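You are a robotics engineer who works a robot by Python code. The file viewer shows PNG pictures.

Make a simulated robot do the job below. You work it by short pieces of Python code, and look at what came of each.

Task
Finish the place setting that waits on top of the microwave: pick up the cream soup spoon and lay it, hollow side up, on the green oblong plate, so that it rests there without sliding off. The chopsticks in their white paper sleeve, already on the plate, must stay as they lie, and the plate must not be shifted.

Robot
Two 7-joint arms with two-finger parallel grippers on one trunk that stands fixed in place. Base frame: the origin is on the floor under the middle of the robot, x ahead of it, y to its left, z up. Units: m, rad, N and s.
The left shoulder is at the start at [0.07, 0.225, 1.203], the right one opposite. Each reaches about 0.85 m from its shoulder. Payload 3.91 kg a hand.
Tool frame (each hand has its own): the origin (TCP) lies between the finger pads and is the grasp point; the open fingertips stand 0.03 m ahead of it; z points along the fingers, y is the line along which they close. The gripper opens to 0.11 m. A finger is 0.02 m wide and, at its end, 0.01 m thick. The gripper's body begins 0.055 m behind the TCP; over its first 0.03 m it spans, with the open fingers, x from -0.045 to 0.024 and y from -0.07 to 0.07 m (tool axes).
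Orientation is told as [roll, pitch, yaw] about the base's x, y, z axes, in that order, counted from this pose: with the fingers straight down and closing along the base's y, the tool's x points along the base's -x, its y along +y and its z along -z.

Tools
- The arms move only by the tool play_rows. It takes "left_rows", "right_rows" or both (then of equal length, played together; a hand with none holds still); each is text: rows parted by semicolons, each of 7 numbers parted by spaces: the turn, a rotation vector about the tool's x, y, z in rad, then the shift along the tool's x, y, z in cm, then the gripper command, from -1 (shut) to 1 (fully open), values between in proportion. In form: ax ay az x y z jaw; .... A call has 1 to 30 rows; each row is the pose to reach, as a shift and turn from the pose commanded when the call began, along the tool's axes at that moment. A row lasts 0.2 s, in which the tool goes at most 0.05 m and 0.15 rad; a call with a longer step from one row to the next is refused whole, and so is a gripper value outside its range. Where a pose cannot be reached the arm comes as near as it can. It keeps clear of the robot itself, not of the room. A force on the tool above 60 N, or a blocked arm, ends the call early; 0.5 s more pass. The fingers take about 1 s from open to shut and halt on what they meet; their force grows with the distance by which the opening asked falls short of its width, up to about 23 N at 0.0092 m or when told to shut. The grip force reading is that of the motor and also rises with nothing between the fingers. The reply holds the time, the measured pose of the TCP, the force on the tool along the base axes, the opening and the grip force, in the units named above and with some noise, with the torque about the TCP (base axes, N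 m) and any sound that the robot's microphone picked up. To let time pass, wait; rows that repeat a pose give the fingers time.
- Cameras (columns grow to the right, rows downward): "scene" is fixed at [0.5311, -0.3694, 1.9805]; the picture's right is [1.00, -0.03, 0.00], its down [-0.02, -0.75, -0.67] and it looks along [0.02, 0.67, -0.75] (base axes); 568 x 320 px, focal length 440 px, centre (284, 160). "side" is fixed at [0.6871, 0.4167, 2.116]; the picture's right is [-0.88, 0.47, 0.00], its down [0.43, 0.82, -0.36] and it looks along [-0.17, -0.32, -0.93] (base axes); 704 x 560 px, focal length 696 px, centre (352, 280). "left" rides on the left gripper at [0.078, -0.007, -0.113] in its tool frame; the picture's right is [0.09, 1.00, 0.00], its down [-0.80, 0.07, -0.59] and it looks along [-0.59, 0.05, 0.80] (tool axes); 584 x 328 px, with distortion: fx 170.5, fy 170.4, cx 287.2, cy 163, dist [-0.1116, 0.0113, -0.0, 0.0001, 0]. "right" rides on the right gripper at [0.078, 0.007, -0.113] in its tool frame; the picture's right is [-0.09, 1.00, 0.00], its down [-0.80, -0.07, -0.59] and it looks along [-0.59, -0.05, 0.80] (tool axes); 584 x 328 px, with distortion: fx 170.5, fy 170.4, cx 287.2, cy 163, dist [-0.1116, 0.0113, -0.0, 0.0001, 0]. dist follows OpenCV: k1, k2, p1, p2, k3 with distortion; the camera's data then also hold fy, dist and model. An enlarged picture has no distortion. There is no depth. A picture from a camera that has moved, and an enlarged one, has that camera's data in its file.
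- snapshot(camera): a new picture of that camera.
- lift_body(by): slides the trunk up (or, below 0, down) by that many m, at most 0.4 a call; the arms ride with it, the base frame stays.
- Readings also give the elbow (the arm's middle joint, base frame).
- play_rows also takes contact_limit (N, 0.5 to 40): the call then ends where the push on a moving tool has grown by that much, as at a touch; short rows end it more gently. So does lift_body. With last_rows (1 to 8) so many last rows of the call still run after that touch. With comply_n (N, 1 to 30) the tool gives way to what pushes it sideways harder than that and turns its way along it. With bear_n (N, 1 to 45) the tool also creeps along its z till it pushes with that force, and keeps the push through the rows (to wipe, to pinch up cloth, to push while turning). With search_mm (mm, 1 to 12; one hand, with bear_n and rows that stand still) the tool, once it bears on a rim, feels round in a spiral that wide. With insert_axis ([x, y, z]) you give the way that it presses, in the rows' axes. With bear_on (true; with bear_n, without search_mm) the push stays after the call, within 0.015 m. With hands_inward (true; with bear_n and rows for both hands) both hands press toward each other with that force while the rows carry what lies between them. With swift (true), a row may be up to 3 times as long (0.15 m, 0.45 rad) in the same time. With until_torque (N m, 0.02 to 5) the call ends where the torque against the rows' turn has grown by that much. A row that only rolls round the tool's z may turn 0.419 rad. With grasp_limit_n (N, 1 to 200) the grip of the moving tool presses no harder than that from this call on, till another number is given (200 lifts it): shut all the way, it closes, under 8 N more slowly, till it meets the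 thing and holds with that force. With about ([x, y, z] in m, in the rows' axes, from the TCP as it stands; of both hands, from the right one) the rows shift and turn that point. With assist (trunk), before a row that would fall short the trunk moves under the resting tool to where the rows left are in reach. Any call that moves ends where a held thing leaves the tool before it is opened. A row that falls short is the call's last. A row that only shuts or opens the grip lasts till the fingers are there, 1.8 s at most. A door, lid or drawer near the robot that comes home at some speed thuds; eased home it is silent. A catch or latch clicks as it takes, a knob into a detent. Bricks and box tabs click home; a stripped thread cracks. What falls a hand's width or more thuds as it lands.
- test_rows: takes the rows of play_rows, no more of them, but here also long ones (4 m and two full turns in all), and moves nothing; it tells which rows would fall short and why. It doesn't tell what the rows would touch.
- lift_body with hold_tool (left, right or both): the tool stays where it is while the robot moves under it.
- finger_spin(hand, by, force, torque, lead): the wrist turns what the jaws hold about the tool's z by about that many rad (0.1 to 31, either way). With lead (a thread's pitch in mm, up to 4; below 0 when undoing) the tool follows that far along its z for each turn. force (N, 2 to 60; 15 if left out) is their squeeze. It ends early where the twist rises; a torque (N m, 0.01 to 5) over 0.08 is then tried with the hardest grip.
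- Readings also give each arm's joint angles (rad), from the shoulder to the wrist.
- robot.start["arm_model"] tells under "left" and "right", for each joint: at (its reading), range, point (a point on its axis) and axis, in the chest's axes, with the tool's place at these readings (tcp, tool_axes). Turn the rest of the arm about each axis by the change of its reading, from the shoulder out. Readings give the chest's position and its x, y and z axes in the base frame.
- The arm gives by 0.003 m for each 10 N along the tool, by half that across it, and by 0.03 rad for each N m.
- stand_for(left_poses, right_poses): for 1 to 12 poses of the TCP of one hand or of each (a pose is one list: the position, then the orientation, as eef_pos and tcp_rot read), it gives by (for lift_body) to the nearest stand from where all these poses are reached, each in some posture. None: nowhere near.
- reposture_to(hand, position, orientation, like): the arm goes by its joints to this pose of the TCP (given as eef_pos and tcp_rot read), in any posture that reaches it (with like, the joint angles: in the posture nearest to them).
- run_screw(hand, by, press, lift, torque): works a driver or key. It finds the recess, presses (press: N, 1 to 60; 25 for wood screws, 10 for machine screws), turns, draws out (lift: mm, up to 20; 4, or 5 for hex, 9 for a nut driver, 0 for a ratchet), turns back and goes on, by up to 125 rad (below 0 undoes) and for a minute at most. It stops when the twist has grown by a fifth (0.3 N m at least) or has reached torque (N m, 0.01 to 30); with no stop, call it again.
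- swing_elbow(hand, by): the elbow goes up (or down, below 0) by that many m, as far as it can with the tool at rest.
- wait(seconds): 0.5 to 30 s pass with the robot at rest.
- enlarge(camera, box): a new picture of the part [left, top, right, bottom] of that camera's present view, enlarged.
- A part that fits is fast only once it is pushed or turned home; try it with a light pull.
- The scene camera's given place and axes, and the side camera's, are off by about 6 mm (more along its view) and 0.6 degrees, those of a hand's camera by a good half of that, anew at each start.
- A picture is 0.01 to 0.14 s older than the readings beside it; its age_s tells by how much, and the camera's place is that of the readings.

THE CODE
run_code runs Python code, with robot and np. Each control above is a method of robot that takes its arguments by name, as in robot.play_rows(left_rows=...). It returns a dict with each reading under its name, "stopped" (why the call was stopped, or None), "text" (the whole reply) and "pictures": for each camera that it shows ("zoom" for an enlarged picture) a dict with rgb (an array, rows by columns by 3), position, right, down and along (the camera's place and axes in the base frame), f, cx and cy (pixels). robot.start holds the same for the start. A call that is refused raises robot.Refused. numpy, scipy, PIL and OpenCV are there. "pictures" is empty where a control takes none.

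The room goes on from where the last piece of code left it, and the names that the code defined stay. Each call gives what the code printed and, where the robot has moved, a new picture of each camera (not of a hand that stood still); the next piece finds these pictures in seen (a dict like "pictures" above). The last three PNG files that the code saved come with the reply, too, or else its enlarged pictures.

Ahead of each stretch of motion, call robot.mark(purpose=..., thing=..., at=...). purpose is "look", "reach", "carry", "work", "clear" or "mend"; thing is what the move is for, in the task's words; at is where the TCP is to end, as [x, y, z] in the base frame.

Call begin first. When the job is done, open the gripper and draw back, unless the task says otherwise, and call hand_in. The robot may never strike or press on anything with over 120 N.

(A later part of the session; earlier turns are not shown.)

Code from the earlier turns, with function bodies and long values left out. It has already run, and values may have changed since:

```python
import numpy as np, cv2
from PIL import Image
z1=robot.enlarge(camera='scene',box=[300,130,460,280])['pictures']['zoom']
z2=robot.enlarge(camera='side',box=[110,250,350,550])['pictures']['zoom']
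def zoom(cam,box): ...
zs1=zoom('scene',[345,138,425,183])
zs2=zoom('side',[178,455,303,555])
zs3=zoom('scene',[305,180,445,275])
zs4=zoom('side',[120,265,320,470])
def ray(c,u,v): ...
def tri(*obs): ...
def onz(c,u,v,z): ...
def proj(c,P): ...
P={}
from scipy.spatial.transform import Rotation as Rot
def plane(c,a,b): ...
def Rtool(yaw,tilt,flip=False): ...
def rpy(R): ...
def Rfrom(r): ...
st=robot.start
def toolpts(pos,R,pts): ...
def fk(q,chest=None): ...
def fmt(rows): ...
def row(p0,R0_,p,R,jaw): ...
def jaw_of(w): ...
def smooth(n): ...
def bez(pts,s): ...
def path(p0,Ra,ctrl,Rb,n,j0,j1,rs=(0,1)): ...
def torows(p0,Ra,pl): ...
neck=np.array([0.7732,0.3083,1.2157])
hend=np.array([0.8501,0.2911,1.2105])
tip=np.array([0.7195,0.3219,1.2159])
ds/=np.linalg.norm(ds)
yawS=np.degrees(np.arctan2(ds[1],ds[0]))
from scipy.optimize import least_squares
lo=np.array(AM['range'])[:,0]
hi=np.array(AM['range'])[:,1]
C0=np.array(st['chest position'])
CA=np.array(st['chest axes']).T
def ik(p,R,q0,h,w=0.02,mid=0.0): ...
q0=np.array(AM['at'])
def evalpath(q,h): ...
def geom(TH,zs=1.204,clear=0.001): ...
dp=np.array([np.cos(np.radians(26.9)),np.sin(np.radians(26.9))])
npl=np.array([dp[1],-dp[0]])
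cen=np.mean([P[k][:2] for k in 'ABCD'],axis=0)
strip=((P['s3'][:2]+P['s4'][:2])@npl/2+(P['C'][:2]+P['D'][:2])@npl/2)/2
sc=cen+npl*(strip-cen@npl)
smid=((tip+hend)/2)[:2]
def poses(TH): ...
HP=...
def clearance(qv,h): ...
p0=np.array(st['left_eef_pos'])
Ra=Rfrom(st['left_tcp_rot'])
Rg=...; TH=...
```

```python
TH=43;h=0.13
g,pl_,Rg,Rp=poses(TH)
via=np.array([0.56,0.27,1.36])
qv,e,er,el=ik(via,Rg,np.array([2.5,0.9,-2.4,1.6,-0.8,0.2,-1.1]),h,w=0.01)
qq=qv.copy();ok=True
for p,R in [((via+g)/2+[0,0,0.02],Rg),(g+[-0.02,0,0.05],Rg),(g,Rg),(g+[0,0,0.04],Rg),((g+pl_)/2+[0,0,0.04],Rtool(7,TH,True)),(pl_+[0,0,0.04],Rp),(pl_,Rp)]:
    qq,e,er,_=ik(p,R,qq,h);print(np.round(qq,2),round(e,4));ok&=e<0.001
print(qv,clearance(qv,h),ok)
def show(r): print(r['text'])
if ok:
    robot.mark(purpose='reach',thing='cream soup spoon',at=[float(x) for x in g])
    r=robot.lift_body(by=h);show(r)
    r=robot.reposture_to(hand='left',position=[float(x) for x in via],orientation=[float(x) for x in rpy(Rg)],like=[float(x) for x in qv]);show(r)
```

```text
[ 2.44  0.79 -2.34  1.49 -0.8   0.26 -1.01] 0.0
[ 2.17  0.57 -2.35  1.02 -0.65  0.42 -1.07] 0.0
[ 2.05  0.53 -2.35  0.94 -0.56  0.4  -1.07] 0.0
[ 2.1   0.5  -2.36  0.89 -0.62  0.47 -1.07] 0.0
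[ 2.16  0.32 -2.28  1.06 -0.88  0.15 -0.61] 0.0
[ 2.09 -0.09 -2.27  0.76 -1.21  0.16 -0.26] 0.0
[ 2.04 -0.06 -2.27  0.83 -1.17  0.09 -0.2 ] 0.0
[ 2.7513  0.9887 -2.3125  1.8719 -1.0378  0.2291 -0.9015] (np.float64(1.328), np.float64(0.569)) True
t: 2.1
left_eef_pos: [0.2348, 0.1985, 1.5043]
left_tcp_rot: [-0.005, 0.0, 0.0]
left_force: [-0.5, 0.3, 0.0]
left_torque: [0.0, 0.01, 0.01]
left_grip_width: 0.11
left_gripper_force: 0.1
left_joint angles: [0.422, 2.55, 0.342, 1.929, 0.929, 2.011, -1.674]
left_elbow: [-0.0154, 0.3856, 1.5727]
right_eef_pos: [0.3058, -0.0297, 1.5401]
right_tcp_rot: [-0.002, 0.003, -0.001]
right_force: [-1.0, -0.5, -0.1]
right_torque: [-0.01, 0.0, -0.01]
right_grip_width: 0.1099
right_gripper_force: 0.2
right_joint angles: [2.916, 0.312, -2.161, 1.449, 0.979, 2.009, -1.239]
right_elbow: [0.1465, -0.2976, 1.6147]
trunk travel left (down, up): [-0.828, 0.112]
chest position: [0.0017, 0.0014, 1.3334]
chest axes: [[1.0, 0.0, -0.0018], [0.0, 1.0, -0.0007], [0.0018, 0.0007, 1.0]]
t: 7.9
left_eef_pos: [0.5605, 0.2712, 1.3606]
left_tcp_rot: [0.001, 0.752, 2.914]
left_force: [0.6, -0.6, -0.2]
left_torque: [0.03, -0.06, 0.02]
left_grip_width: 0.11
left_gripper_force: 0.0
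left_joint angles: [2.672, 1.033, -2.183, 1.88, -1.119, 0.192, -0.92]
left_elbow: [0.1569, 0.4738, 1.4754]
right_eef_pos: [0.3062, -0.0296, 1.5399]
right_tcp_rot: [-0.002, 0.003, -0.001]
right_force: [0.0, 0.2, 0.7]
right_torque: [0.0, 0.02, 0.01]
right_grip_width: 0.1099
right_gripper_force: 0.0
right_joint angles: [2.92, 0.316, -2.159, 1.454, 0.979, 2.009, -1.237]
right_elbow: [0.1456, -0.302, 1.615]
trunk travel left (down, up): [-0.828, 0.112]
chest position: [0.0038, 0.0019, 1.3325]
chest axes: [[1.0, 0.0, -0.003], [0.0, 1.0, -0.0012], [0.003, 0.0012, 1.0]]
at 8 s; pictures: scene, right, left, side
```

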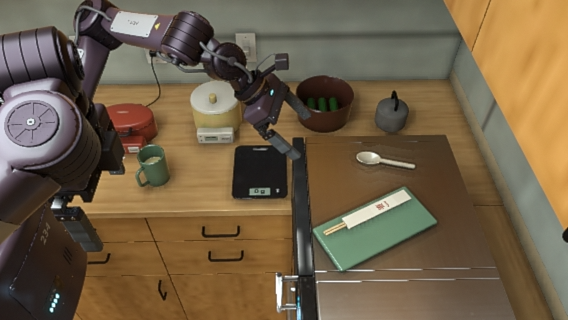

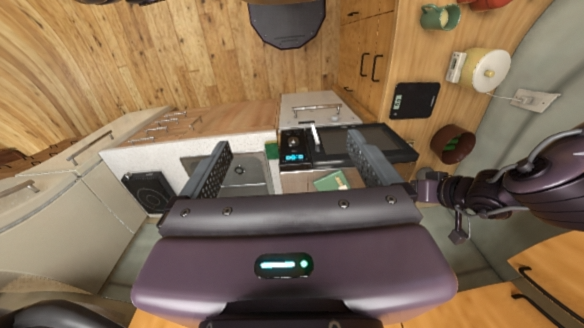

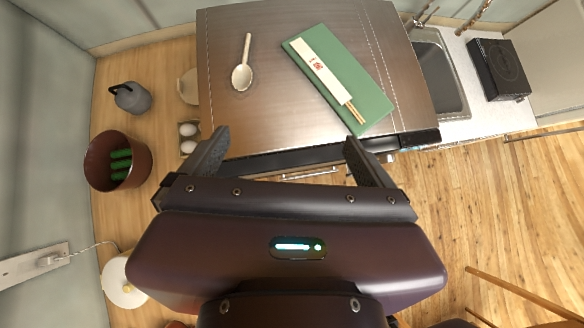

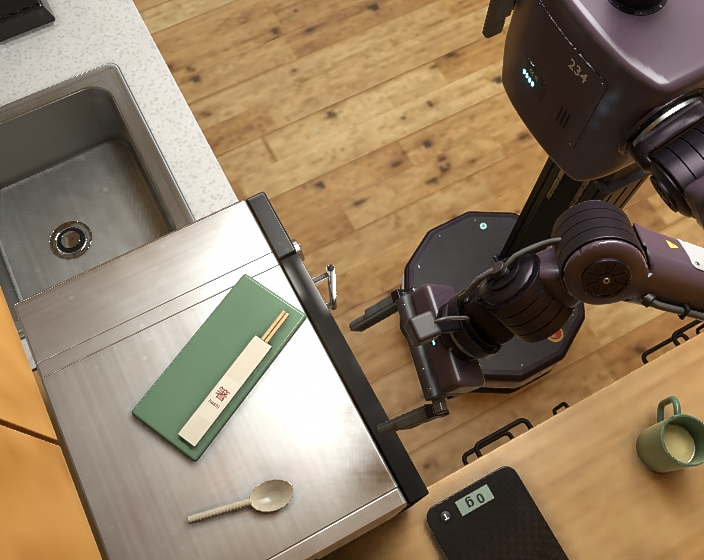

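```python
r1=r
pc=np.array(r['left_eef_pos']);Rc=Rfrom(r['left_tcp_rot'])
zf1=zoom('scene',[255,75,335,170]); zf2=zoom('side',[335,295,455,445]); zh1=zoom('left',[205,15,405,145])
def overlay(z,pts,name,scale=2):
    im=np.array(Image.fromarray(z['rgb']).resize((z['rgb'].shape[1]*scale,z['rgb'].shape[0]*scale),Image.LANCZOS))
    for p in pts:
        u,v=proj(z,p)*scale; cv2.circle(im,(int(round(u)),int(round(v))),3,(255,0,0),-1)
    Image.fromarray(im).save(name)
tips=toolpts(pc,Rc,[[x,y,0.03] for x in(-0.01,0.01) for y in(-0.065,-0.055,0.055,0.065)])
overlay(zf1,tips,'a.png');overlay(zf2,tips,'b.png');overlay(zh1,tips+[neck,hend,tip]+list(P.values()),'c.png')
for z in(zf1,zf2,zh1): print({a:b for a,b in z.items() if a!='rgb'})
```

```text
{'position': array([ 0.5311, -0.3694,  1.9805]), 'right': array([ 0.9997, -0.0264,  0.    ]), 'down': array([-0.0197, -0.7456, -0.6661]), 'along': array([ 0.0176,  0.6659, -0.7458]), 'f': 1480.7, 'cx': 246.9, 'cy': 286.3, 'age_s': 0.08}
{'position': array([0.6871, 0.4167, 2.116 ]), 'right': array([-0.8848,  0.466 ,  0.    ]), 'down': array([ 0.4345,  0.825 , -0.3612]), 'along': array([-0.1683, -0.3196, -0.9325]), 'f': 2600.4, 'cx': 191.5, 'cy': -56.0, 'age_s': 0.099}
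{'position': array([0.542 , 0.2803, 1.4958]), 'right': array([-0.1643, -0.9845,  0.0597]), 'down': array([-0.9813,  0.157 , -0.1112]), 'along': array([ 0.1001, -0.0769, -0.992 ]), 'f': 352.3, 'cx': 244.0, 'cy': 364.5, 'age_s': 0.022}
at 8 s; pictures: a.png, b.png, c.png
```

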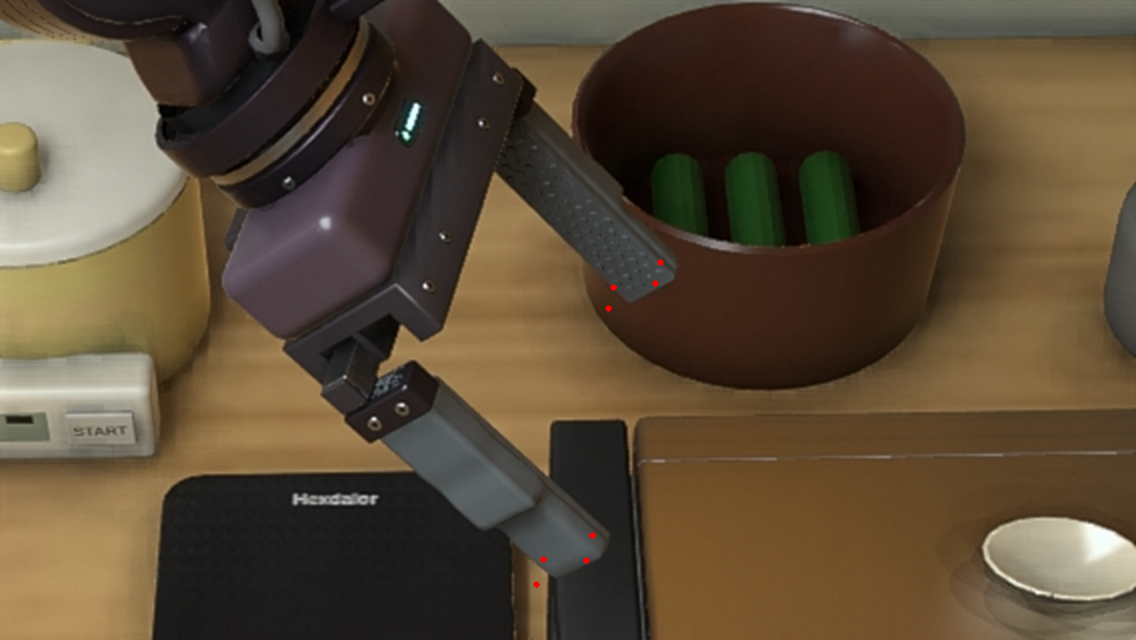

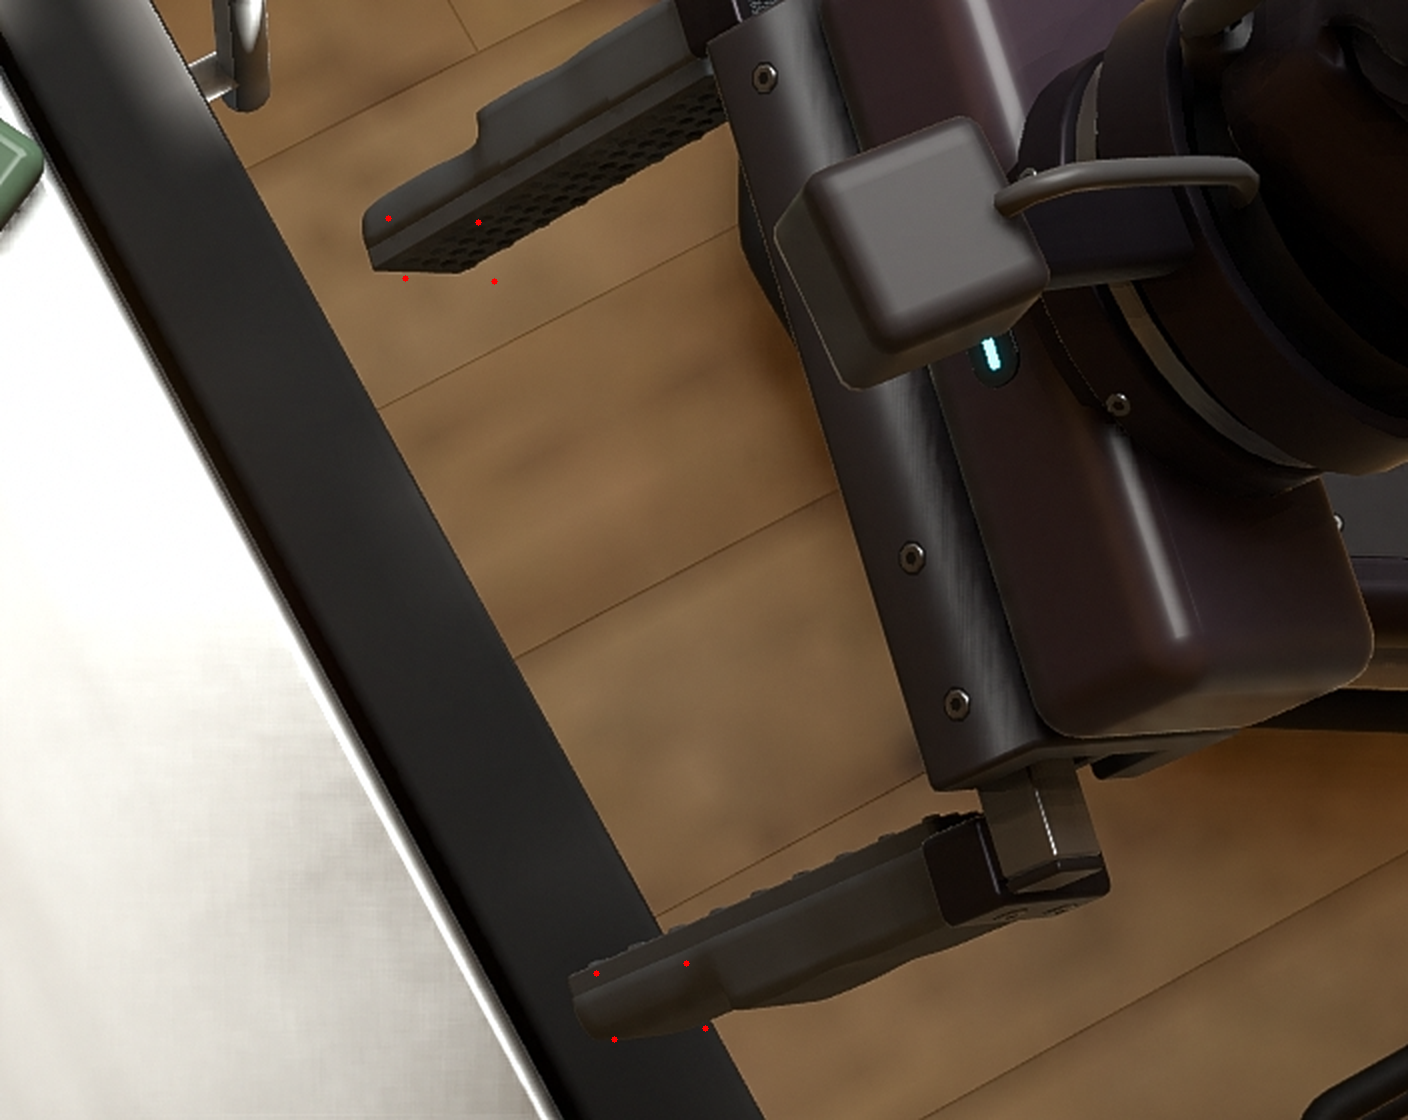

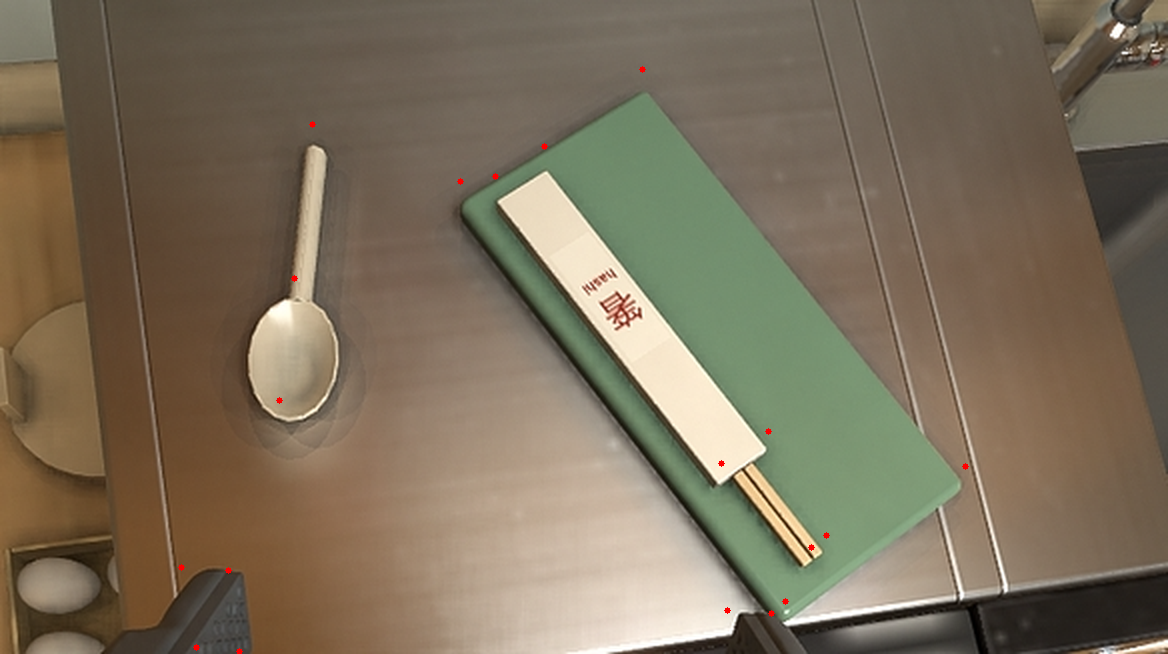

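```python
# observations: (camera id, picture, point name, u, v, sigma px)
OBS=[]
def add(cid,z,name,u,v,s=1.5): OBS.append((cid,z,name,u,v,s))
for n,a,b in [('A',(77,166),(586,140)),('B',(384,23),(285,533)),('C',(492,141),(112,404)),('D',(172,305),(419,27))]:
    add('scene',zs3,n,*a,2.5);add('side',zs4,n,*b,2.5)
for n,a,b in [('s1',(174,129),(492,223)),('s2',(380,32),(283,496)),('s3',(407,62),(238,462)),('s4',(197,162),(449,193)),('tip1',(111,174),(541,132)),('tip2',(117,183),(524,124))]:
    add('scene',zs3,n,*a,1);add('side',zs4,n,*b,1)
for n,a,b in [('hend',(494,200),(60,358)),('neck',(253,155),(408,258)),('tip',(83,127),(652,197)),('bowl',(168,142),(529,225))]:
    add('scene',zs1,n,*a,4);add('side',zs2,n,*b,4)
for n,u,v,s in [('B',464,204,1.5),('C',647,94,1.5),('D',959,485,1.5),('A',786,614,1.5),('s1',719,484,.7),('s2',498,201,.7),('s3',548,171,.7),('s4',766,449,.7),('tip1',807,565,.7),('tip2',823,553,.7),('hend',316,146,1.2),('neck',301,298,1.2),('tip',288,421,1.2),('bowl',294,360,1)]:
    add('left',zh1,n,u/2,v/2,s)
KN={}
def fing(tag,r,w,sy,sx): 
    KN[tag]=np.array(r['left_eef_pos'])+Rfrom(r['left_tcp_rot'])@np.array([sx*0.0095,sy*w/2,0.03]);return tag
# tool +y points to base -y here
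add('scene',zf1,fing('Lu',r1,0.11,-1,1),673/2,279/2,1.5);add('scene',zf1,fing('Ll',r1,0.11,-1,-1),629/2,303/2,1.5)
add('side',zf2,'Lu',568/2,975/2,2);add('side',zf2,fing('Ru',r1,0.11,1,1),374/2,269/2,2);add('side',zf2,fing('Rl',r1,0.11,1,-1),463/2,273/2,2)
add('scene',zf1,'Ru',607/2,534/2,2.5)
add('left',zh1,'Lu',242/2,572/2,1.5);add('left',zh1,'Ru',738/2,615/2,1.5)
def corr(z,x):
    M=np.array([z['right'],z['down'],z['along']]).T
    M2=M@Rot.from_rotvec(x[3:]).as_matrix()
    c=dict(z);c['position']=z['position']+M@x[:3];c['right'],c['down'],c['along']=M2.T;return c
def bundle():
    names=sorted({o[2] for o in OBS}-set(KN));cams=['scene','side','left']
    X0=np.concatenate([np.zeros(18)]+[tri(*[(o[1],o[3],o[4]) for o in OBS if o[2]==n])[0] for n in names])
    def f(X):
        res=[]
        for cid,z,n,u,v,s in OBS:
            p=KN[n] if n in KN else X[18+3*names.index(n):][:3]
            res+=list((proj(corr(z,X[6*cams.index(cid):][:6]),p)-[u,v])/s)
        for i,k in enumerate((1,1,0.6)):
            res+=list(X[6*i:6*i+3]/(k*np.array([0.005,0.005,0.008])))+list(X[6*i+3:6*i+6]/(k*0.008))
        return np.array(res)
    s=least_squares(f,X0,x_scale=0.01);X=s.x
    cov=np.linalg.inv(s.jac.T@s.jac)
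    print('rms',np.sqrt(np.mean(s.fun**2)),'max',np.abs(s.fun).max())
    CC={c:X[6*i:6*i+6] for i,c in enumerate(cams)};Q={n:X[18+3*i:21+3*i] for i,n in enumerate(names)}
    for c in CC: print(c,CC[c])
    for i,n in enumerate(names): print(n,Q[n],np.sqrt(np.diag(cov))[18+3*i:21+3*i])
    return CC,Q
CC,Q=bundle()
```

```text
rms 0.4463047075689076 max 1.7262507644383902
scene [ 0.002   0.0005  0.0091 -0.0003 -0.008  -0.0018]
side [ 0.0014 -0.0007  0.0073 -0.0028  0.0047  0.0021]
left [-0.0026  0.0004 -0.0012  0.0028  0.     -0.0019]
A [0.6    0.127  1.2104] [0.001  0.0012 0.0023]
B [0.8074 0.2327 1.2092] [0.0016 0.0012 0.0023]
C [0.8555 0.1393 1.2085] [0.0018 0.0014 0.0024]
D [0.6474 0.0339 1.2089] [0.0012 0.0016 0.0022]
bowl [0.7401 0.3167 1.2127] [0.0012 0.0009 0.002 ]
hend [0.843  0.2934 1.2088] [0.0016 0.0011 0.0022]
neck [0.7668 0.3102 1.2136] [0.0013 0.001  0.0021]
s1 [0.6595 0.1468 1.2174] [0.0008 0.0009 0.0016]
s2 [0.8004 0.2188 1.217 ] [0.0013 0.0009 0.0018]
s3 [0.8127 0.1946 1.2168] [0.0013 0.001  0.0018]
s4 [0.6714 0.1232 1.2173] [0.0008 0.001  0.0016]
tip [0.7135 0.3236 1.2123] [0.0011 0.001  0.0021]
tip1 [0.6185 0.1161 1.2171] [0.0007 0.001  0.0016]
tip2 [0.6229 0.1088 1.218 ] [0.0008 0.001  0.0016]
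at 8 s; pictures: none, as the robot has not moved
```

```python
neck,hend,tip=Q['neck'],Q['hend'],Q['tip']
ds=(hend-tip)[:2];ds/=np.linalg.norm(ds);yawS=np.degrees(np.arctan2(ds[1],ds[0]));print(yawS)
ZS=1.2015
fwd,up=geom(TH)
g=np.array([*(neck[:2]+ds*(0.021-fwd)),ZS+up+0.001]);Rg=Rtool(yawS,TH,True)
pre=g+np.array([*(-ds*0.012),0.035])
def cur(r): return np.array(r['left_eef_pos']),Rfrom(r['left_tcp_rot'])
p0,Ra=via.copy(),Rtool(-13.26986,TH,True)   # commanded pose
a=path(p0,Ra,[p0+[0.10,0.02,-0.01],pre+[-0.03,0.005,0.045],pre],Rg,10,1,jaw_of(0.036))
t,ms,mr=torows(p0,Ra,a);print(g,pre,ms,mr)
tt=robot.test_rows(left_rows=t);print(tt['text'])
if 'short' not in tt['text']:
    robot.mark(purpose='reach',thing='cream soup spoon',at=[float(x) for x in g])
    r=robot.play_rows(left_rows=t);show(r);r2=r
    zh2=zoom('left',[235,60,355,190]);zs5=zoom('side',[178,440,320,553]);zs6=zoom('scene',[335,110,435,180])
```

```text
-13.120612643971432
[0.7744 0.3084 1.2313] [0.7627 0.3111 1.2663] 0.0364 0.0004
every row is in reach
t: 10.9
left_eef_pos: [0.7623, 0.3113, 1.266]
left_tcp_rot: [-0.004, 0.747, 2.912]
left_force: [0.1, 0.1, 0.8]
left_torque: [-0.04, -0.03, 0.01]
left_grip_width: 0.0357
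left_gripper_force: 0.8
left_joint angles: [2.087, 0.639, -2.159, 1.038, -0.77, 0.309, -1.199]
left_elbow: [0.291, 0.3917, 1.448]
right_eef_pos: [0.307, -0.0312, 1.5398]
right_tcp_rot: [-0.002, 0.003, -0.001]
right_force: [1.3, -0.2, 0.4]
right_torque: [0.0, 0.03, 0.01]
right_grip_width: 0.1099
right_gripper_force: 0.1
right_joint angles: [2.922, 0.316, -2.155, 1.456, 0.976, 2.009, -1.237]
right_elbow: [0.1441, -0.3046, 1.6152]
left joints allow a turn about the tool's z of: [2.094, -6.283]
trunk travel left (down, up): [-0.828, 0.112]
chest position: [0.0051, 0.0019, 1.3331]
chest axes: [[1.0, 0.0, -0.0042], [0.0, 1.0, -0.0009], [0.0042, 0.0009, 1.0]]
at 11 s; pictures: scene, left, side, 082_zoom.png, 083_zoom.png, 084_zoom.png
```

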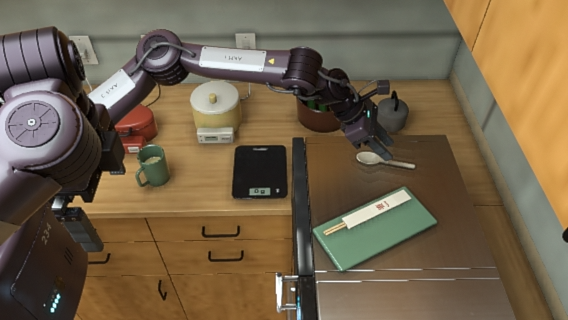

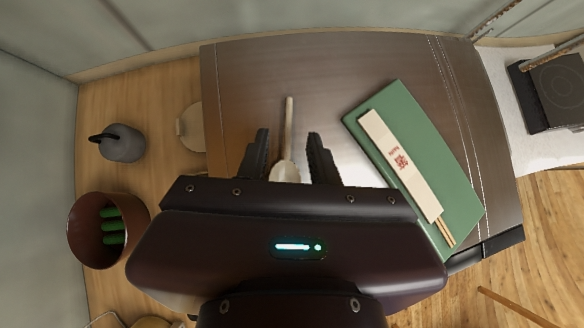

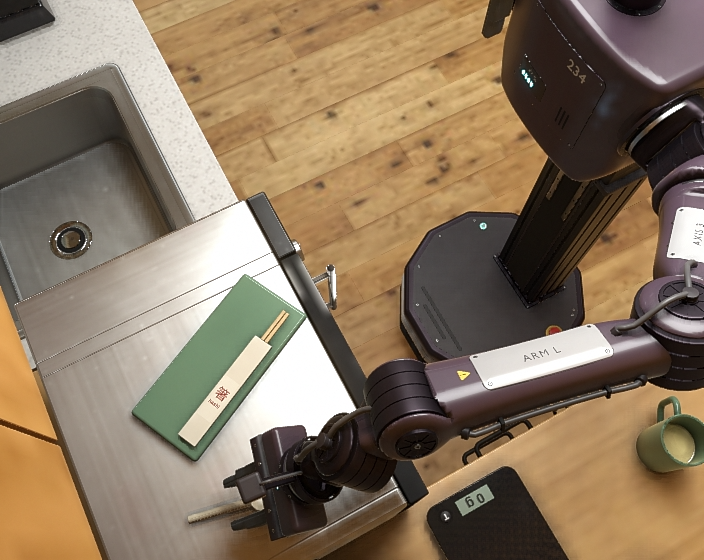

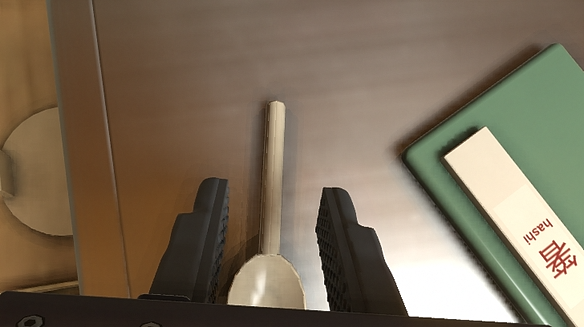

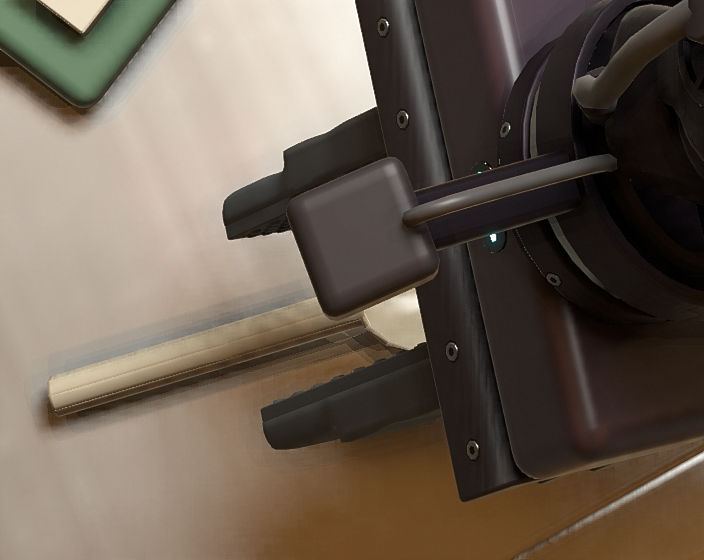

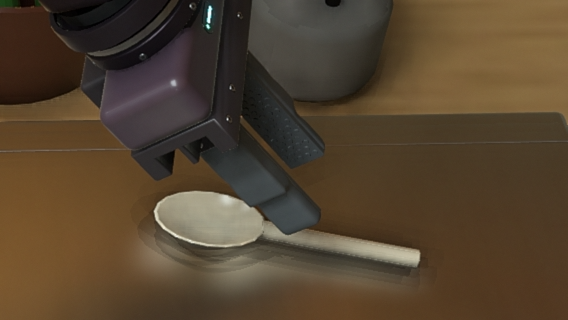

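```python
w=r2['left_grip_width']
add('left',zh2,'hend',277,102,1);add('left',zh2,'neck',270,255,1)
add('left',zh2,'B',404,154,2);add('left',zh2,'C',557,44,2);add('left',zh2,'s2',444,156,0.8);add('left',zh2,'s3',486,127,0.8)
add('left',zh2,fing('Lu2',r2,w,-1,1),228,180,1.5);add('left',zh2,fing('Ru2',r2,w,1,1),324,187,1.5)
add('side',zs5,'Lu2',261,408,2);add('side',zs5,'Ru2',228,239,2)
add('scene',zs6,'Lu2',323,155,2);add('scene',zs6,fing('Ll2',r2,w,-1,-1),293,169,2)
CC,Q=bundle()
# microwave top from the seam lines
c1,c2=corr(z1,CC['scene']),corr(z2,CC['side'])
print(tri((c1,128,28),(c2,665,443)),tri((c1,147,301),(c2,443,27)))
print(tri((corr(zh1,CC['left']),962/2,598/2),(c2,443,27),(c1,147,301)))
```

```text
rms 0.7260476406042234 max 4.659612625970965
scene [ 0.003   0.0001  0.0063 -0.0013 -0.0094  0.0002]
side [ 0.0028 -0.0007  0.0089 -0.0029  0.003   0.0042]
left [-0.0015  0.0007 -0.0006  0.0034 -0.0025 -0.0006]
A [0.5997 0.1265 1.2093] [0.0009 0.0011 0.002 ]
B [0.8079 0.2325 1.2073] [0.0009 0.0008 0.0017]
C [0.8558 0.1384 1.2075] [0.0009 0.001  0.0015]
D [0.6471 0.0332 1.2076] [0.001  0.0012 0.0019]
bowl [0.7402 0.316  1.2121] [0.0008 0.0007 0.0015]
hend [0.8434 0.293  1.2079] [0.0008 0.0005 0.0015]
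neck [0.7666 0.3096 1.2132] [0.0005 0.0005 0.0015]
s1 [0.6593 0.1463 1.2164] [0.0005 0.0006 0.0011]
s2 [0.8008 0.218  1.2162] [0.0004 0.0005 0.001 ]
s3 [0.8128 0.1937 1.216 ] [0.0005 0.0005 0.001 ]
s4 [0.6713 0.1226 1.2163] [0.0005 0.0006 0.0012]
tip [0.7135 0.323  1.2117] [0.0007 0.0007 0.0017]
tip1 [0.6183 0.1156 1.2161] [0.0006 0.0007 0.0012]
tip2 [0.6227 0.1083 1.217 ] [0.0006 0.0007 0.0012]
(array([0.599 , 0.3798, 1.1999]), [0.0009, 0.0009]) (array([0.598 , 0.0379, 1.199 ]), [0.0003, 0.0003])
(array([0.5979, 0.0378, 1.1992]), [0.0002, 0.0003, 0.0004])
at 11 s; pictures: none, as the robot has not moved
```

```python
neck,hend,tip=Q['neck'],Q['hend'],Q['tip']
ds=(hend-tip)[:2];ds/=np.linalg.norm(ds);ns=np.array([-ds[1],ds[0]])
hc=neck[:2]+ds*0.021; print('handle lateral check',(hend[:2]-neck[:2])@ns)
ZS=1.2005
g=np.array([*(hc-ds*fwd),ZS+up+0.001])
p0,Ra=pre.copy(),Rg
a=path(p0,Ra,[g+[0,0,0.018],g],Rg,6,jaw_of(0.036),jaw_of(0.028))
t,ms,mr=torows(p0,Ra,a);print(g,ms)
robot.mark(purpose='reach',thing='cream soup spoon',at=[float(x) for x in g])
r=robot.play_rows(left_rows=t,contact_limit=4);show(r);r3=r
if r['stopped'] is None:
    r=robot.play_rows(left_rows='0 0 0 0 0 0 -1',grasp_limit_n=15);show(r);r4=r
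zh3=zoom('left',[245,80,335,185]);zs7=zoom('scene',[340,125,425,185])
```

```text
handle lateral check 0.0011452334982759234
[0.7742 0.3078 1.2303] 0.0094
t: 13.4
left_eef_pos: [0.7737, 0.308, 1.2318]
left_tcp_rot: [0.007, 0.746, 2.916]
left_force: [-0.3, -0.2, 0.2]
left_torque: [0.03, 0.0, 0.02]
left_grip_width: 0.0278
left_gripper_force: 0.2
left_joint angles: [2.004, 0.621, -2.152, 0.998, -0.709, 0.295, -1.201]
left_elbow: [0.3055, 0.3876, 1.4289]
right_eef_pos: [0.3066, -0.0311, 1.5399]
right_tcp_rot: [-0.002, 0.003, -0.001]
right_force: [0.0, -0.6, -0.4]
right_torque: [0.03, 0.01, 0.02]
right_grip_width: 0.1099
right_gripper_force: 0.0
right_joint angles: [2.922, 0.316, -2.155, 1.456, 0.976, 2.009, -1.237]
right_elbow: [0.1441, -0.3046, 1.6152]
left joints allow a turn about the tool's z of: [2.094, -6.283]
trunk travel left (down, up): [-0.828, 0.112]
chest position: [0.005, 0.0021, 1.3331]
chest axes: [[1.0, 0.0, -0.004], [0.0, 1.0, -0.001], [0.004, 0.001, 1.0]]
t: 14.4
left_eef_pos: [0.7737, 0.3076, 1.2316]
left_tcp_rot: [0.001, 0.75, 2.913]
left_force: [-0.2, 0.0, 0.8]
left_mean force: [0.17, 0.16, 0.28]
left_torque: [-0.04, -0.01, 0.0]
left_grip_width: 0.009
left_gripper_force: 15.0
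left_joint angles: [2.004, 0.625, -2.152, 1.007, -0.705, 0.286, -1.201]
left_elbow: [0.3018, 0.3891, 1.4271]
right_eef_pos: [0.3068, -0.031, 1.5399]
right_tcp_rot: [-0.002, 0.003, -0.001]
right_force: [0.4, -0.1, 0.5]
right_mean force: [0.16, 0.05, 0.2]
right_torque: [0.03, 0.01, 0.0]
right_grip_width: 0.1099
right_gripper_force: 0.2
right_joint angles: [2.922, 0.316, -2.155, 1.456, 0.976, 2.009, -1.237]
right_elbow: [0.1441, -0.3046, 1.6152]
left joints allow a turn about the tool's z of: [2.094, -6.283]
trunk travel left (down, up): [-0.828, 0.112]
chest position: [0.005, 0.0021, 1.3331]
chest axes: [[1.0, 0.0, -0.0041], [0.0, 1.0, -0.001], [0.0041, 0.001, 1.0]]
at 14 s; pictures: scene, left, side, 088_zoom.png, 089_zoom.png
```

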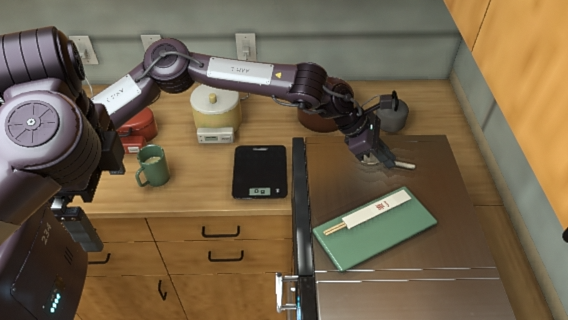

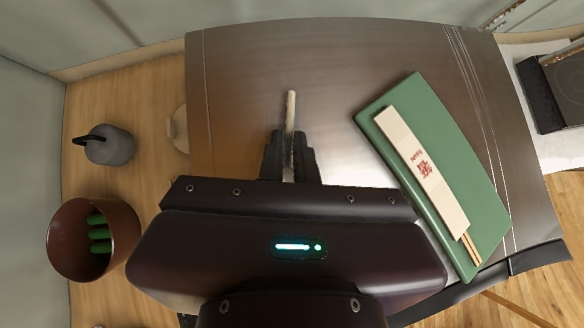

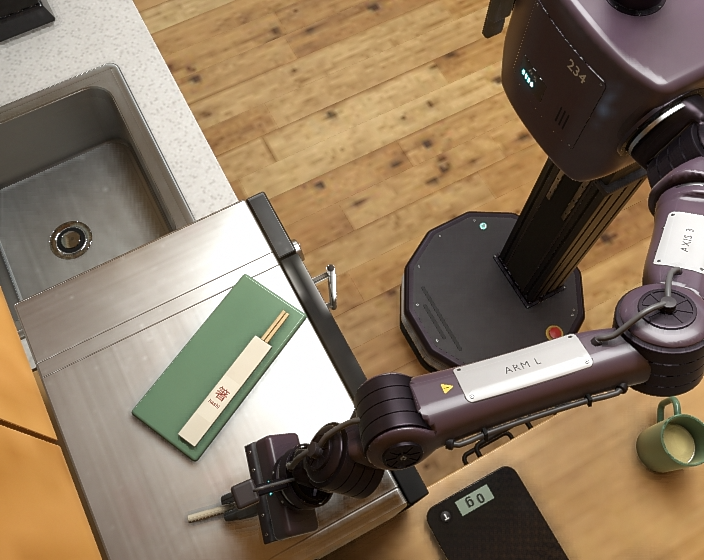

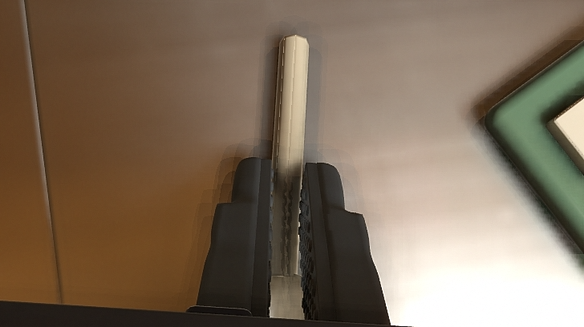

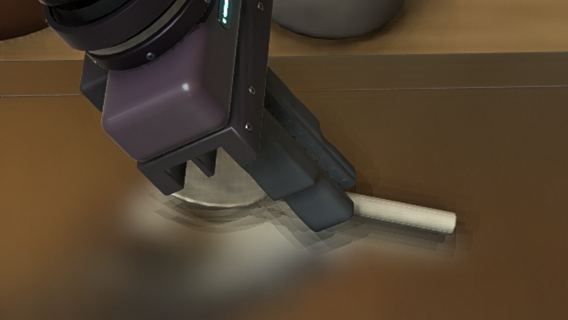

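```python
d1=(Q['B']-Q['A']+Q['C']-Q['D']+Q['s3']-Q['s4']+Q['s2']-Q['s1'])[:2];dp=d1/np.linalg.norm(d1);npl=np.array([dp[1],-dp[0]])
yawP=np.degrees(np.arctan2(dp[1],dp[0]))
cen=np.mean([Q[k][:2] for k in 'ABCD'],axis=0)
e1=(Q['s3'][:2]+Q['s4'][:2])@npl/2;e2=(Q['C'][:2]+Q['D'][:2])@npl/2
sc=cen+npl*((e1+e2)/2-cen@npl);smid=((tip+hend)/2)[:2]
Rp=Rtool(yawP,TH,True)
pl_=np.array([*(sc+dp*((g[:2]-smid)@ds)),1.2316+0.008])
over=pl_+[0,0,0.018]
print(yawP,e2-e1,sc,pl_)
p0,Ra=g.copy(),Rg
a=path(p0,Ra,[g+[0,0,0.075],over+[0,0,0.055],over],Rp,16,-1,-1,rs=(0.1,0.92))
for p,R,j in a: print(p,end=' ')
t,ms,mr=torows(p0,Ra,a);print(ms,mr)
tt=robot.test_rows(left_rows=t);print(tt['text'])
if 'short' not in tt['text']:
    robot.mark(purpose='carry',thing='cream soup spoon',at=[float(x) for x in pl_])
    r=robot.play_rows(left_rows=t);show(r);r5=r
    zh4=zoom('left',[215,55,365,190]);zs8=zoom('scene',[305,170,445,275]);zs9=zoom('side',[120,265,320,470])
```

```text
26.84172784550608 0.06883094012723226 [0.7358 0.1165] [0.7322 0.1146 1.2396]
[0.7742 0.3077 1.2328] [0.774  0.3068 1.2396] [0.7732 0.3032 1.2493] [0.7715 0.2951 1.2605] [0.7685 0.2815 1.2716] [0.7643 0.262  1.2813] [0.759  0.2379 1.2886] [0.7532 0.2112 1.2927] [0.7474 0.1845 1.2934] [0.7421 0.1604 1.2909] [0.7379 0.141  1.2857] [0.7349 0.1273 1.2788] [0.7332 0.1192 1.2712] [0.7324 0.1157 1.2643] [0.7322 0.1147 1.2594] [0.7322 0.1146 1.2576] 0.0276 0.0793
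every row is in reach
t: 18.8
left_eef_pos: [0.7329, 0.1149, 1.2593]
left_tcp_rot: [-0.001, 0.751, -2.675]
left_force: [-0.5, -0.2, 0.4]
left_torque: [0.02, 0.02, 0.05]
left_grip_width: 0.009
left_gripper_force: 14.8
left_joint angles: [2.035, 0.019, -2.08, 0.881, -1.278, -0.056, -0.269]
left_elbow: [0.3431, 0.2127, 1.4572]
right_eef_pos: [0.3068, -0.0331, 1.5396]
right_tcp_rot: [0.0, 0.003, -0.001]
right_force: [0.0, 0.3, -0.4]
right_torque: [-0.03, -0.02, 0.01]
right_grip_width: 0.1099
right_gripper_force: 0.0
right_joint angles: [2.922, 0.316, -2.154, 1.454, 0.972, 2.011, -1.237]
right_elbow: [0.1432, -0.303, 1.6107]
left joints allow a turn about the tool's z of: [2.967, -3.491]
trunk travel left (down, up): [-0.828, 0.112]
chest position: [0.0061, -0.0004, 1.3317]
chest axes: [[1.0, 0.0, -0.0042], [0.0, 1.0, 0.0001], [0.0042, -0.0001, 1.0]]
at 19 s; pictures: scene, left, side, 093_zoom.png, 094_zoom.png, 095_zoom.png
```

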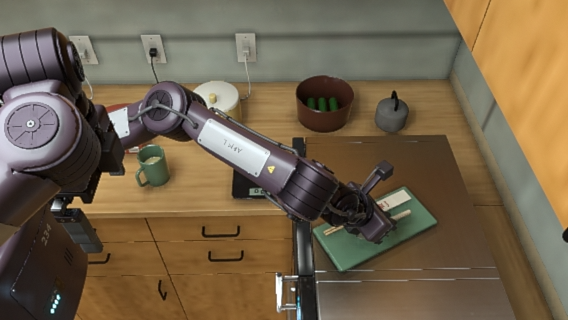

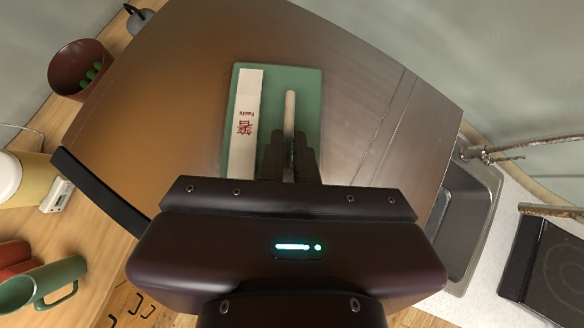

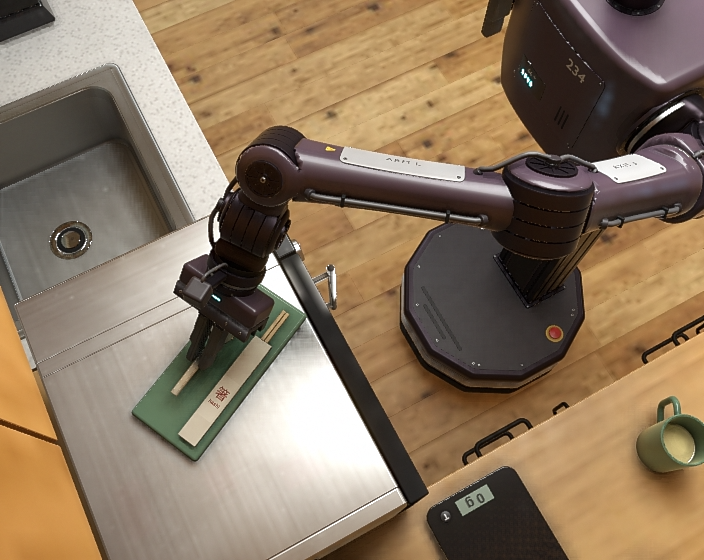

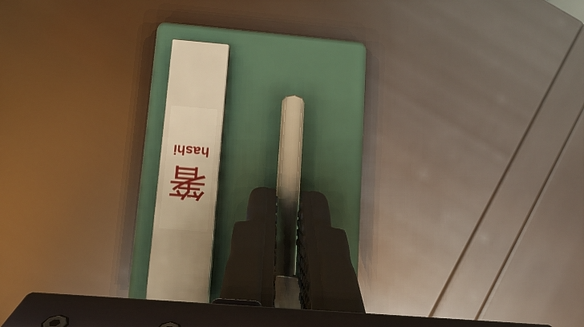

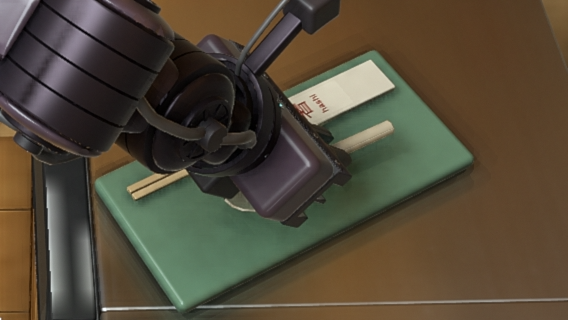

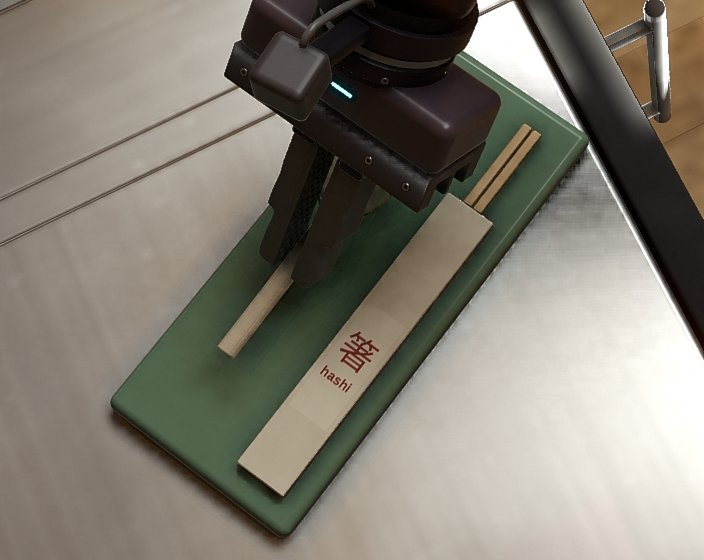

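```python
he,e=tri((corr(zh4,CC['left']),293,97),(corr(zs8,CC['scene']),391,125),(corr(zs9,CC['side']),226,352))
p5,R5=cur(r5);p4,R4=cur(r4)
exp=p5+R5@R4.T@(hend-p4);print('handle end',he,e,'expected',exp,'lateral off strip centre',(he[:2]-sc)@npl)
if np.linalg.norm(he-exp)<0.004:
    p0,Ra=over.copy(),Rp
    zs=[-0.005,-0.010,-0.014,-0.017,-0.019,-0.0205,-0.022,-0.0235]
    t,ms,mr=torows(p0,Ra,[(over+[0,0,z],Rp,-1) for z in zs])
    r=robot.play_rows(left_rows=t,contact_limit=2.5);show(r);r6=r
    zh5=zoom('left',[215,55,365,190]);zs10=zoom('side',[150,320,280,420])
```

```text
handle end [0.7963 0.149  1.2347] [0.0006, 0.0007, 0.0012] expected [0.7957 0.1485 1.2357] lateral off strip centre -0.0017658689713439053
t: 20.4
left_eef_pos: [0.7333, 0.1155, 1.2417]
left_tcp_rot: [-0.001, 0.751, -2.675]
left_force: [-0.4, 1.0, 0.4]
left_torque: [0.02, -0.05, -0.03]
left_grip_width: 0.009
left_gripper_force: 14.6
left_joint angles: [2.012, 0.033, -2.08, 0.909, -1.26, -0.084, -0.248]
left_elbow: [0.3455, 0.2177, 1.4542]
right_eef_pos: [0.3078, -0.0332, 1.5398]
right_tcp_rot: [0.0, 0.004, -0.001]
right_force: [-0.3, 0.6, -0.5]
right_torque: [0.02, 0.01, 0.0]
right_grip_width: 0.1099
right_gripper_force: 0.2
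right_joint angles: [2.92, 0.316, -2.154, 1.454, 0.974, 2.011, -1.237]
right_elbow: [0.1432, -0.303, 1.6107]
left joints allow a turn about the tool's z of: [2.967, -6.283]
trunk travel left (down, up): [-0.827, 0.113]
chest position: [0.0063, -0.0007, 1.3318]
chest axes: [[1.0, 0.0, -0.0043], [0.0, 1.0, 0.0003], [0.0043, -0.0003, 1.0]]
stopped in row 6 (left hand): the force on the tool changed by as much as was asked; the commanded pose now lies on the row's line, as far along as the tool got
at 20 s; pictures: scene, left, side, 098_zoom.png, 099_zoom.png
```

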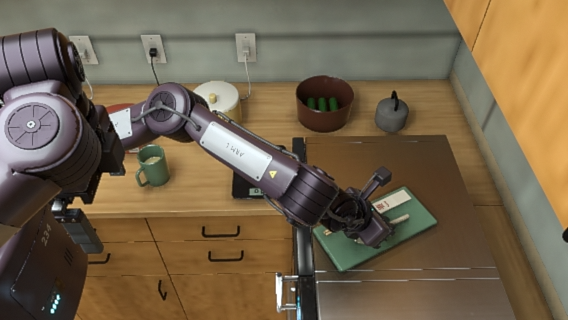

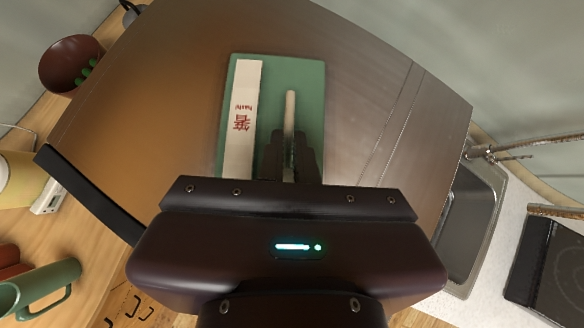

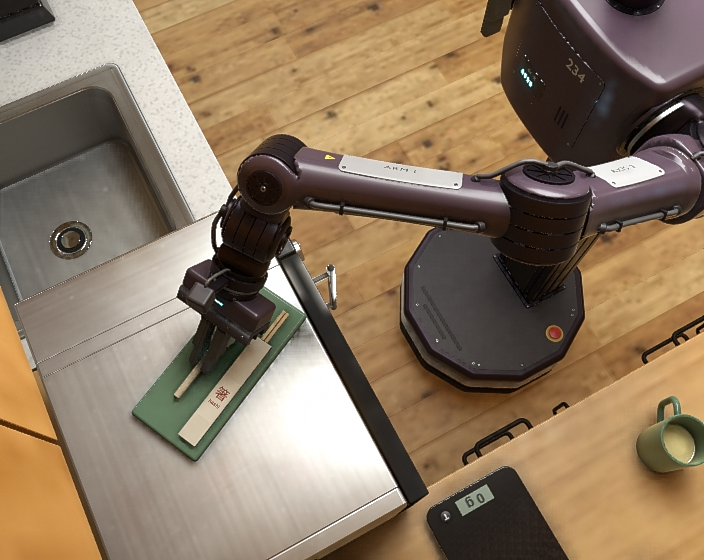

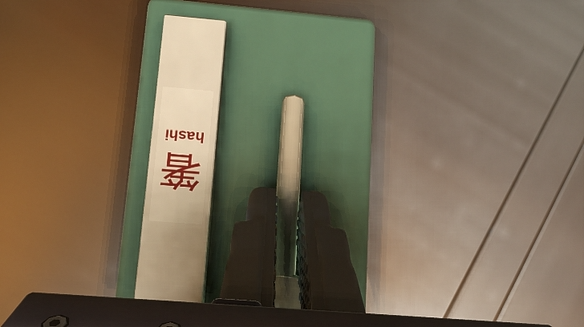

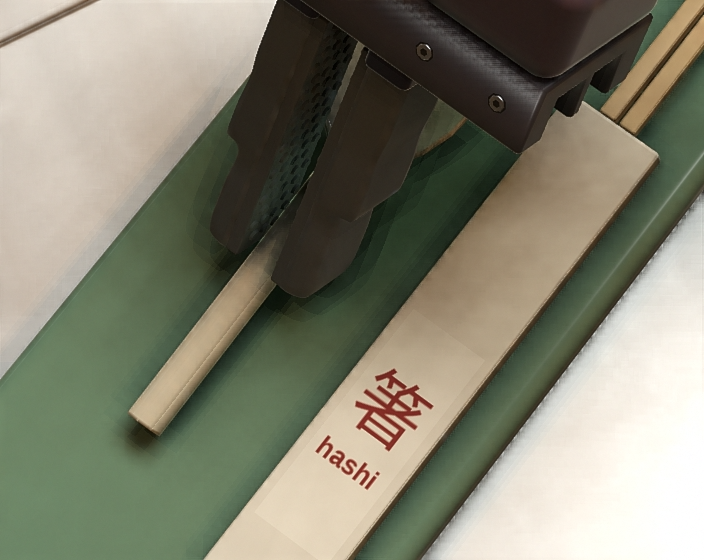

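```python
p0,Ra=cur(r6);Ra=Rp
end=np.array([0.60,0.11,1.35]);Re=Rtool(12,TH,True)
a=path(p0,Ra,[p0+[0,0,0.075],p0+[-0.04,-0.015,0.11],end],Re,11,0,0,rs=(0.3,1))
a=[(p,R,jaw_of(0.026+(0.11-0.026)*float(np.clip((p[2]-p0[2]-0.04)/0.055,0,1)))) for p,R,j in a]
for p,R,j in a: print(p,round(j,2))
t,ms,mr=torows(p0,Ra,a);print(ms,mr)
tt=robot.test_rows(left_rows=t);print(tt['text'])
if 'short' not in tt['text']:
    robot.mark(purpose='clear',thing='cream soup spoon',at=[float(x) for x in end])
    r=robot.play_rows(left_rows='0 0 0 0 0 0 %.3f'%jaw_of(0.026));show(r);r7=r
    if r['stopped'] is None and r['left_grip_width']>0.02:
        r=robot.play_rows(left_rows=t);show(r);r8=r
    zh6=zoom('left',[215,20,385,160]);zs11=zoom('scene',[305,180,445,275]);zs12=zoom('side',[120,265,320,470])
```

```text
[0.7332 0.1155 1.2469] -0.53
[0.7324 0.1152 1.2604] -0.53
[0.7292 0.1142 1.2788] -0.53
[0.7221 0.1125 1.2986] -0.06
[0.7098 0.1103 1.3168] 0.45
[0.6921 0.1082 1.3314] 0.85
[0.67   0.107  1.3415] 1.0
[0.6459 0.107  1.3472] 1.0
[0.6232 0.108  1.3496] 1.0
[0.6064 0.1094 1.3501] 1.0
[0.6  0.11 1.35] 1.0
0.0249 0.0503
every row is in reach
t: 21.4
left_eef_pos: [0.733, 0.1152, 1.242]
left_tcp_rot: [-0.001, 0.751, -2.675]
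left_force: [0.5, 0.2, -0.5]
left_mean force: [-0.07, -0.1, 0.12]
left_torque: [-0.01, -0.04, 0.01]
left_grip_width: 0.0259
left_gripper_force: 0.0
left_joint angles: [2.012, 0.03, -2.08, 0.906, -1.262, -0.082, -0.25]
left_elbow: [0.3455, 0.2177, 1.4542]
right_eef_pos: [0.307, -0.0325, 1.5402]
right_tcp_rot: [0.0, 0.003, -0.001]
right_force: [1.0, 0.0, 0.6]
right_mean force: [0.2, -0.1, 0.04]
right_torque: [0.01, 0.02, 0.01]
right_grip_width: 0.1099
right_gripper_force: 0.0
right_joint angles: [2.922, 0.316, -2.154, 1.454, 0.972, 2.009, -1.237]
right_elbow: [0.1454, -0.3027, 1.6113]
left joints allow a turn about the tool's z of: [2.967, -6.283]
trunk travel left (down, up): [-0.827, 0.113]
chest position: [0.006, -0.0006, 1.3318]
chest axes: [[1.0, 0.0, -0.0041], [0.0, 1.0, 0.0002], [0.0041, -0.0002, 1.0]]
t: 24.8
left_eef_pos: [0.5987, 0.1073, 1.3508]
left_tcp_rot: [0.003, 0.751, -2.93]
left_force: [0.2, -0.1, -0.2]
left_torque: [-0.01, -0.01, -0.01]
left_grip_width: 0.1092
left_gripper_force: 0.1
left_joint angles: [2.494, 0.332, -2.07, 1.639, -1.257, 0.099, -0.134]
left_elbow: [0.2549, 0.3086, 1.5544]
right_eef_pos: [0.3072, -0.0322, 1.5402]
right_tcp_rot: [0.0, 0.003, -0.001]
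right_force: [-0.1, -0.7, -0.6]
right_torque: [-0.01, -0.01, -0.01]
right_grip_width: 0.1099
right_gripper_force: 0.0
right_joint angles: [2.92, 0.316, -2.155, 1.452, 0.974, 2.011, -1.239]
right_elbow: [0.1439, -0.3012, 1.613]
left joints allow a turn about the tool's z of: [3.142, -3.142]
trunk travel left (down, up): [-0.827, 0.113]
chest position: [0.0047, -0.0005, 1.3317]
chest axes: [[1.0, 0.0, -0.0035], [0.0, 1.0, 0.0], [0.0035, 0.0, 1.0]]
at 25 s; pictures: scene, left, side, 104_zoom.png, 105_zoom.png, 106_zoom.png
```

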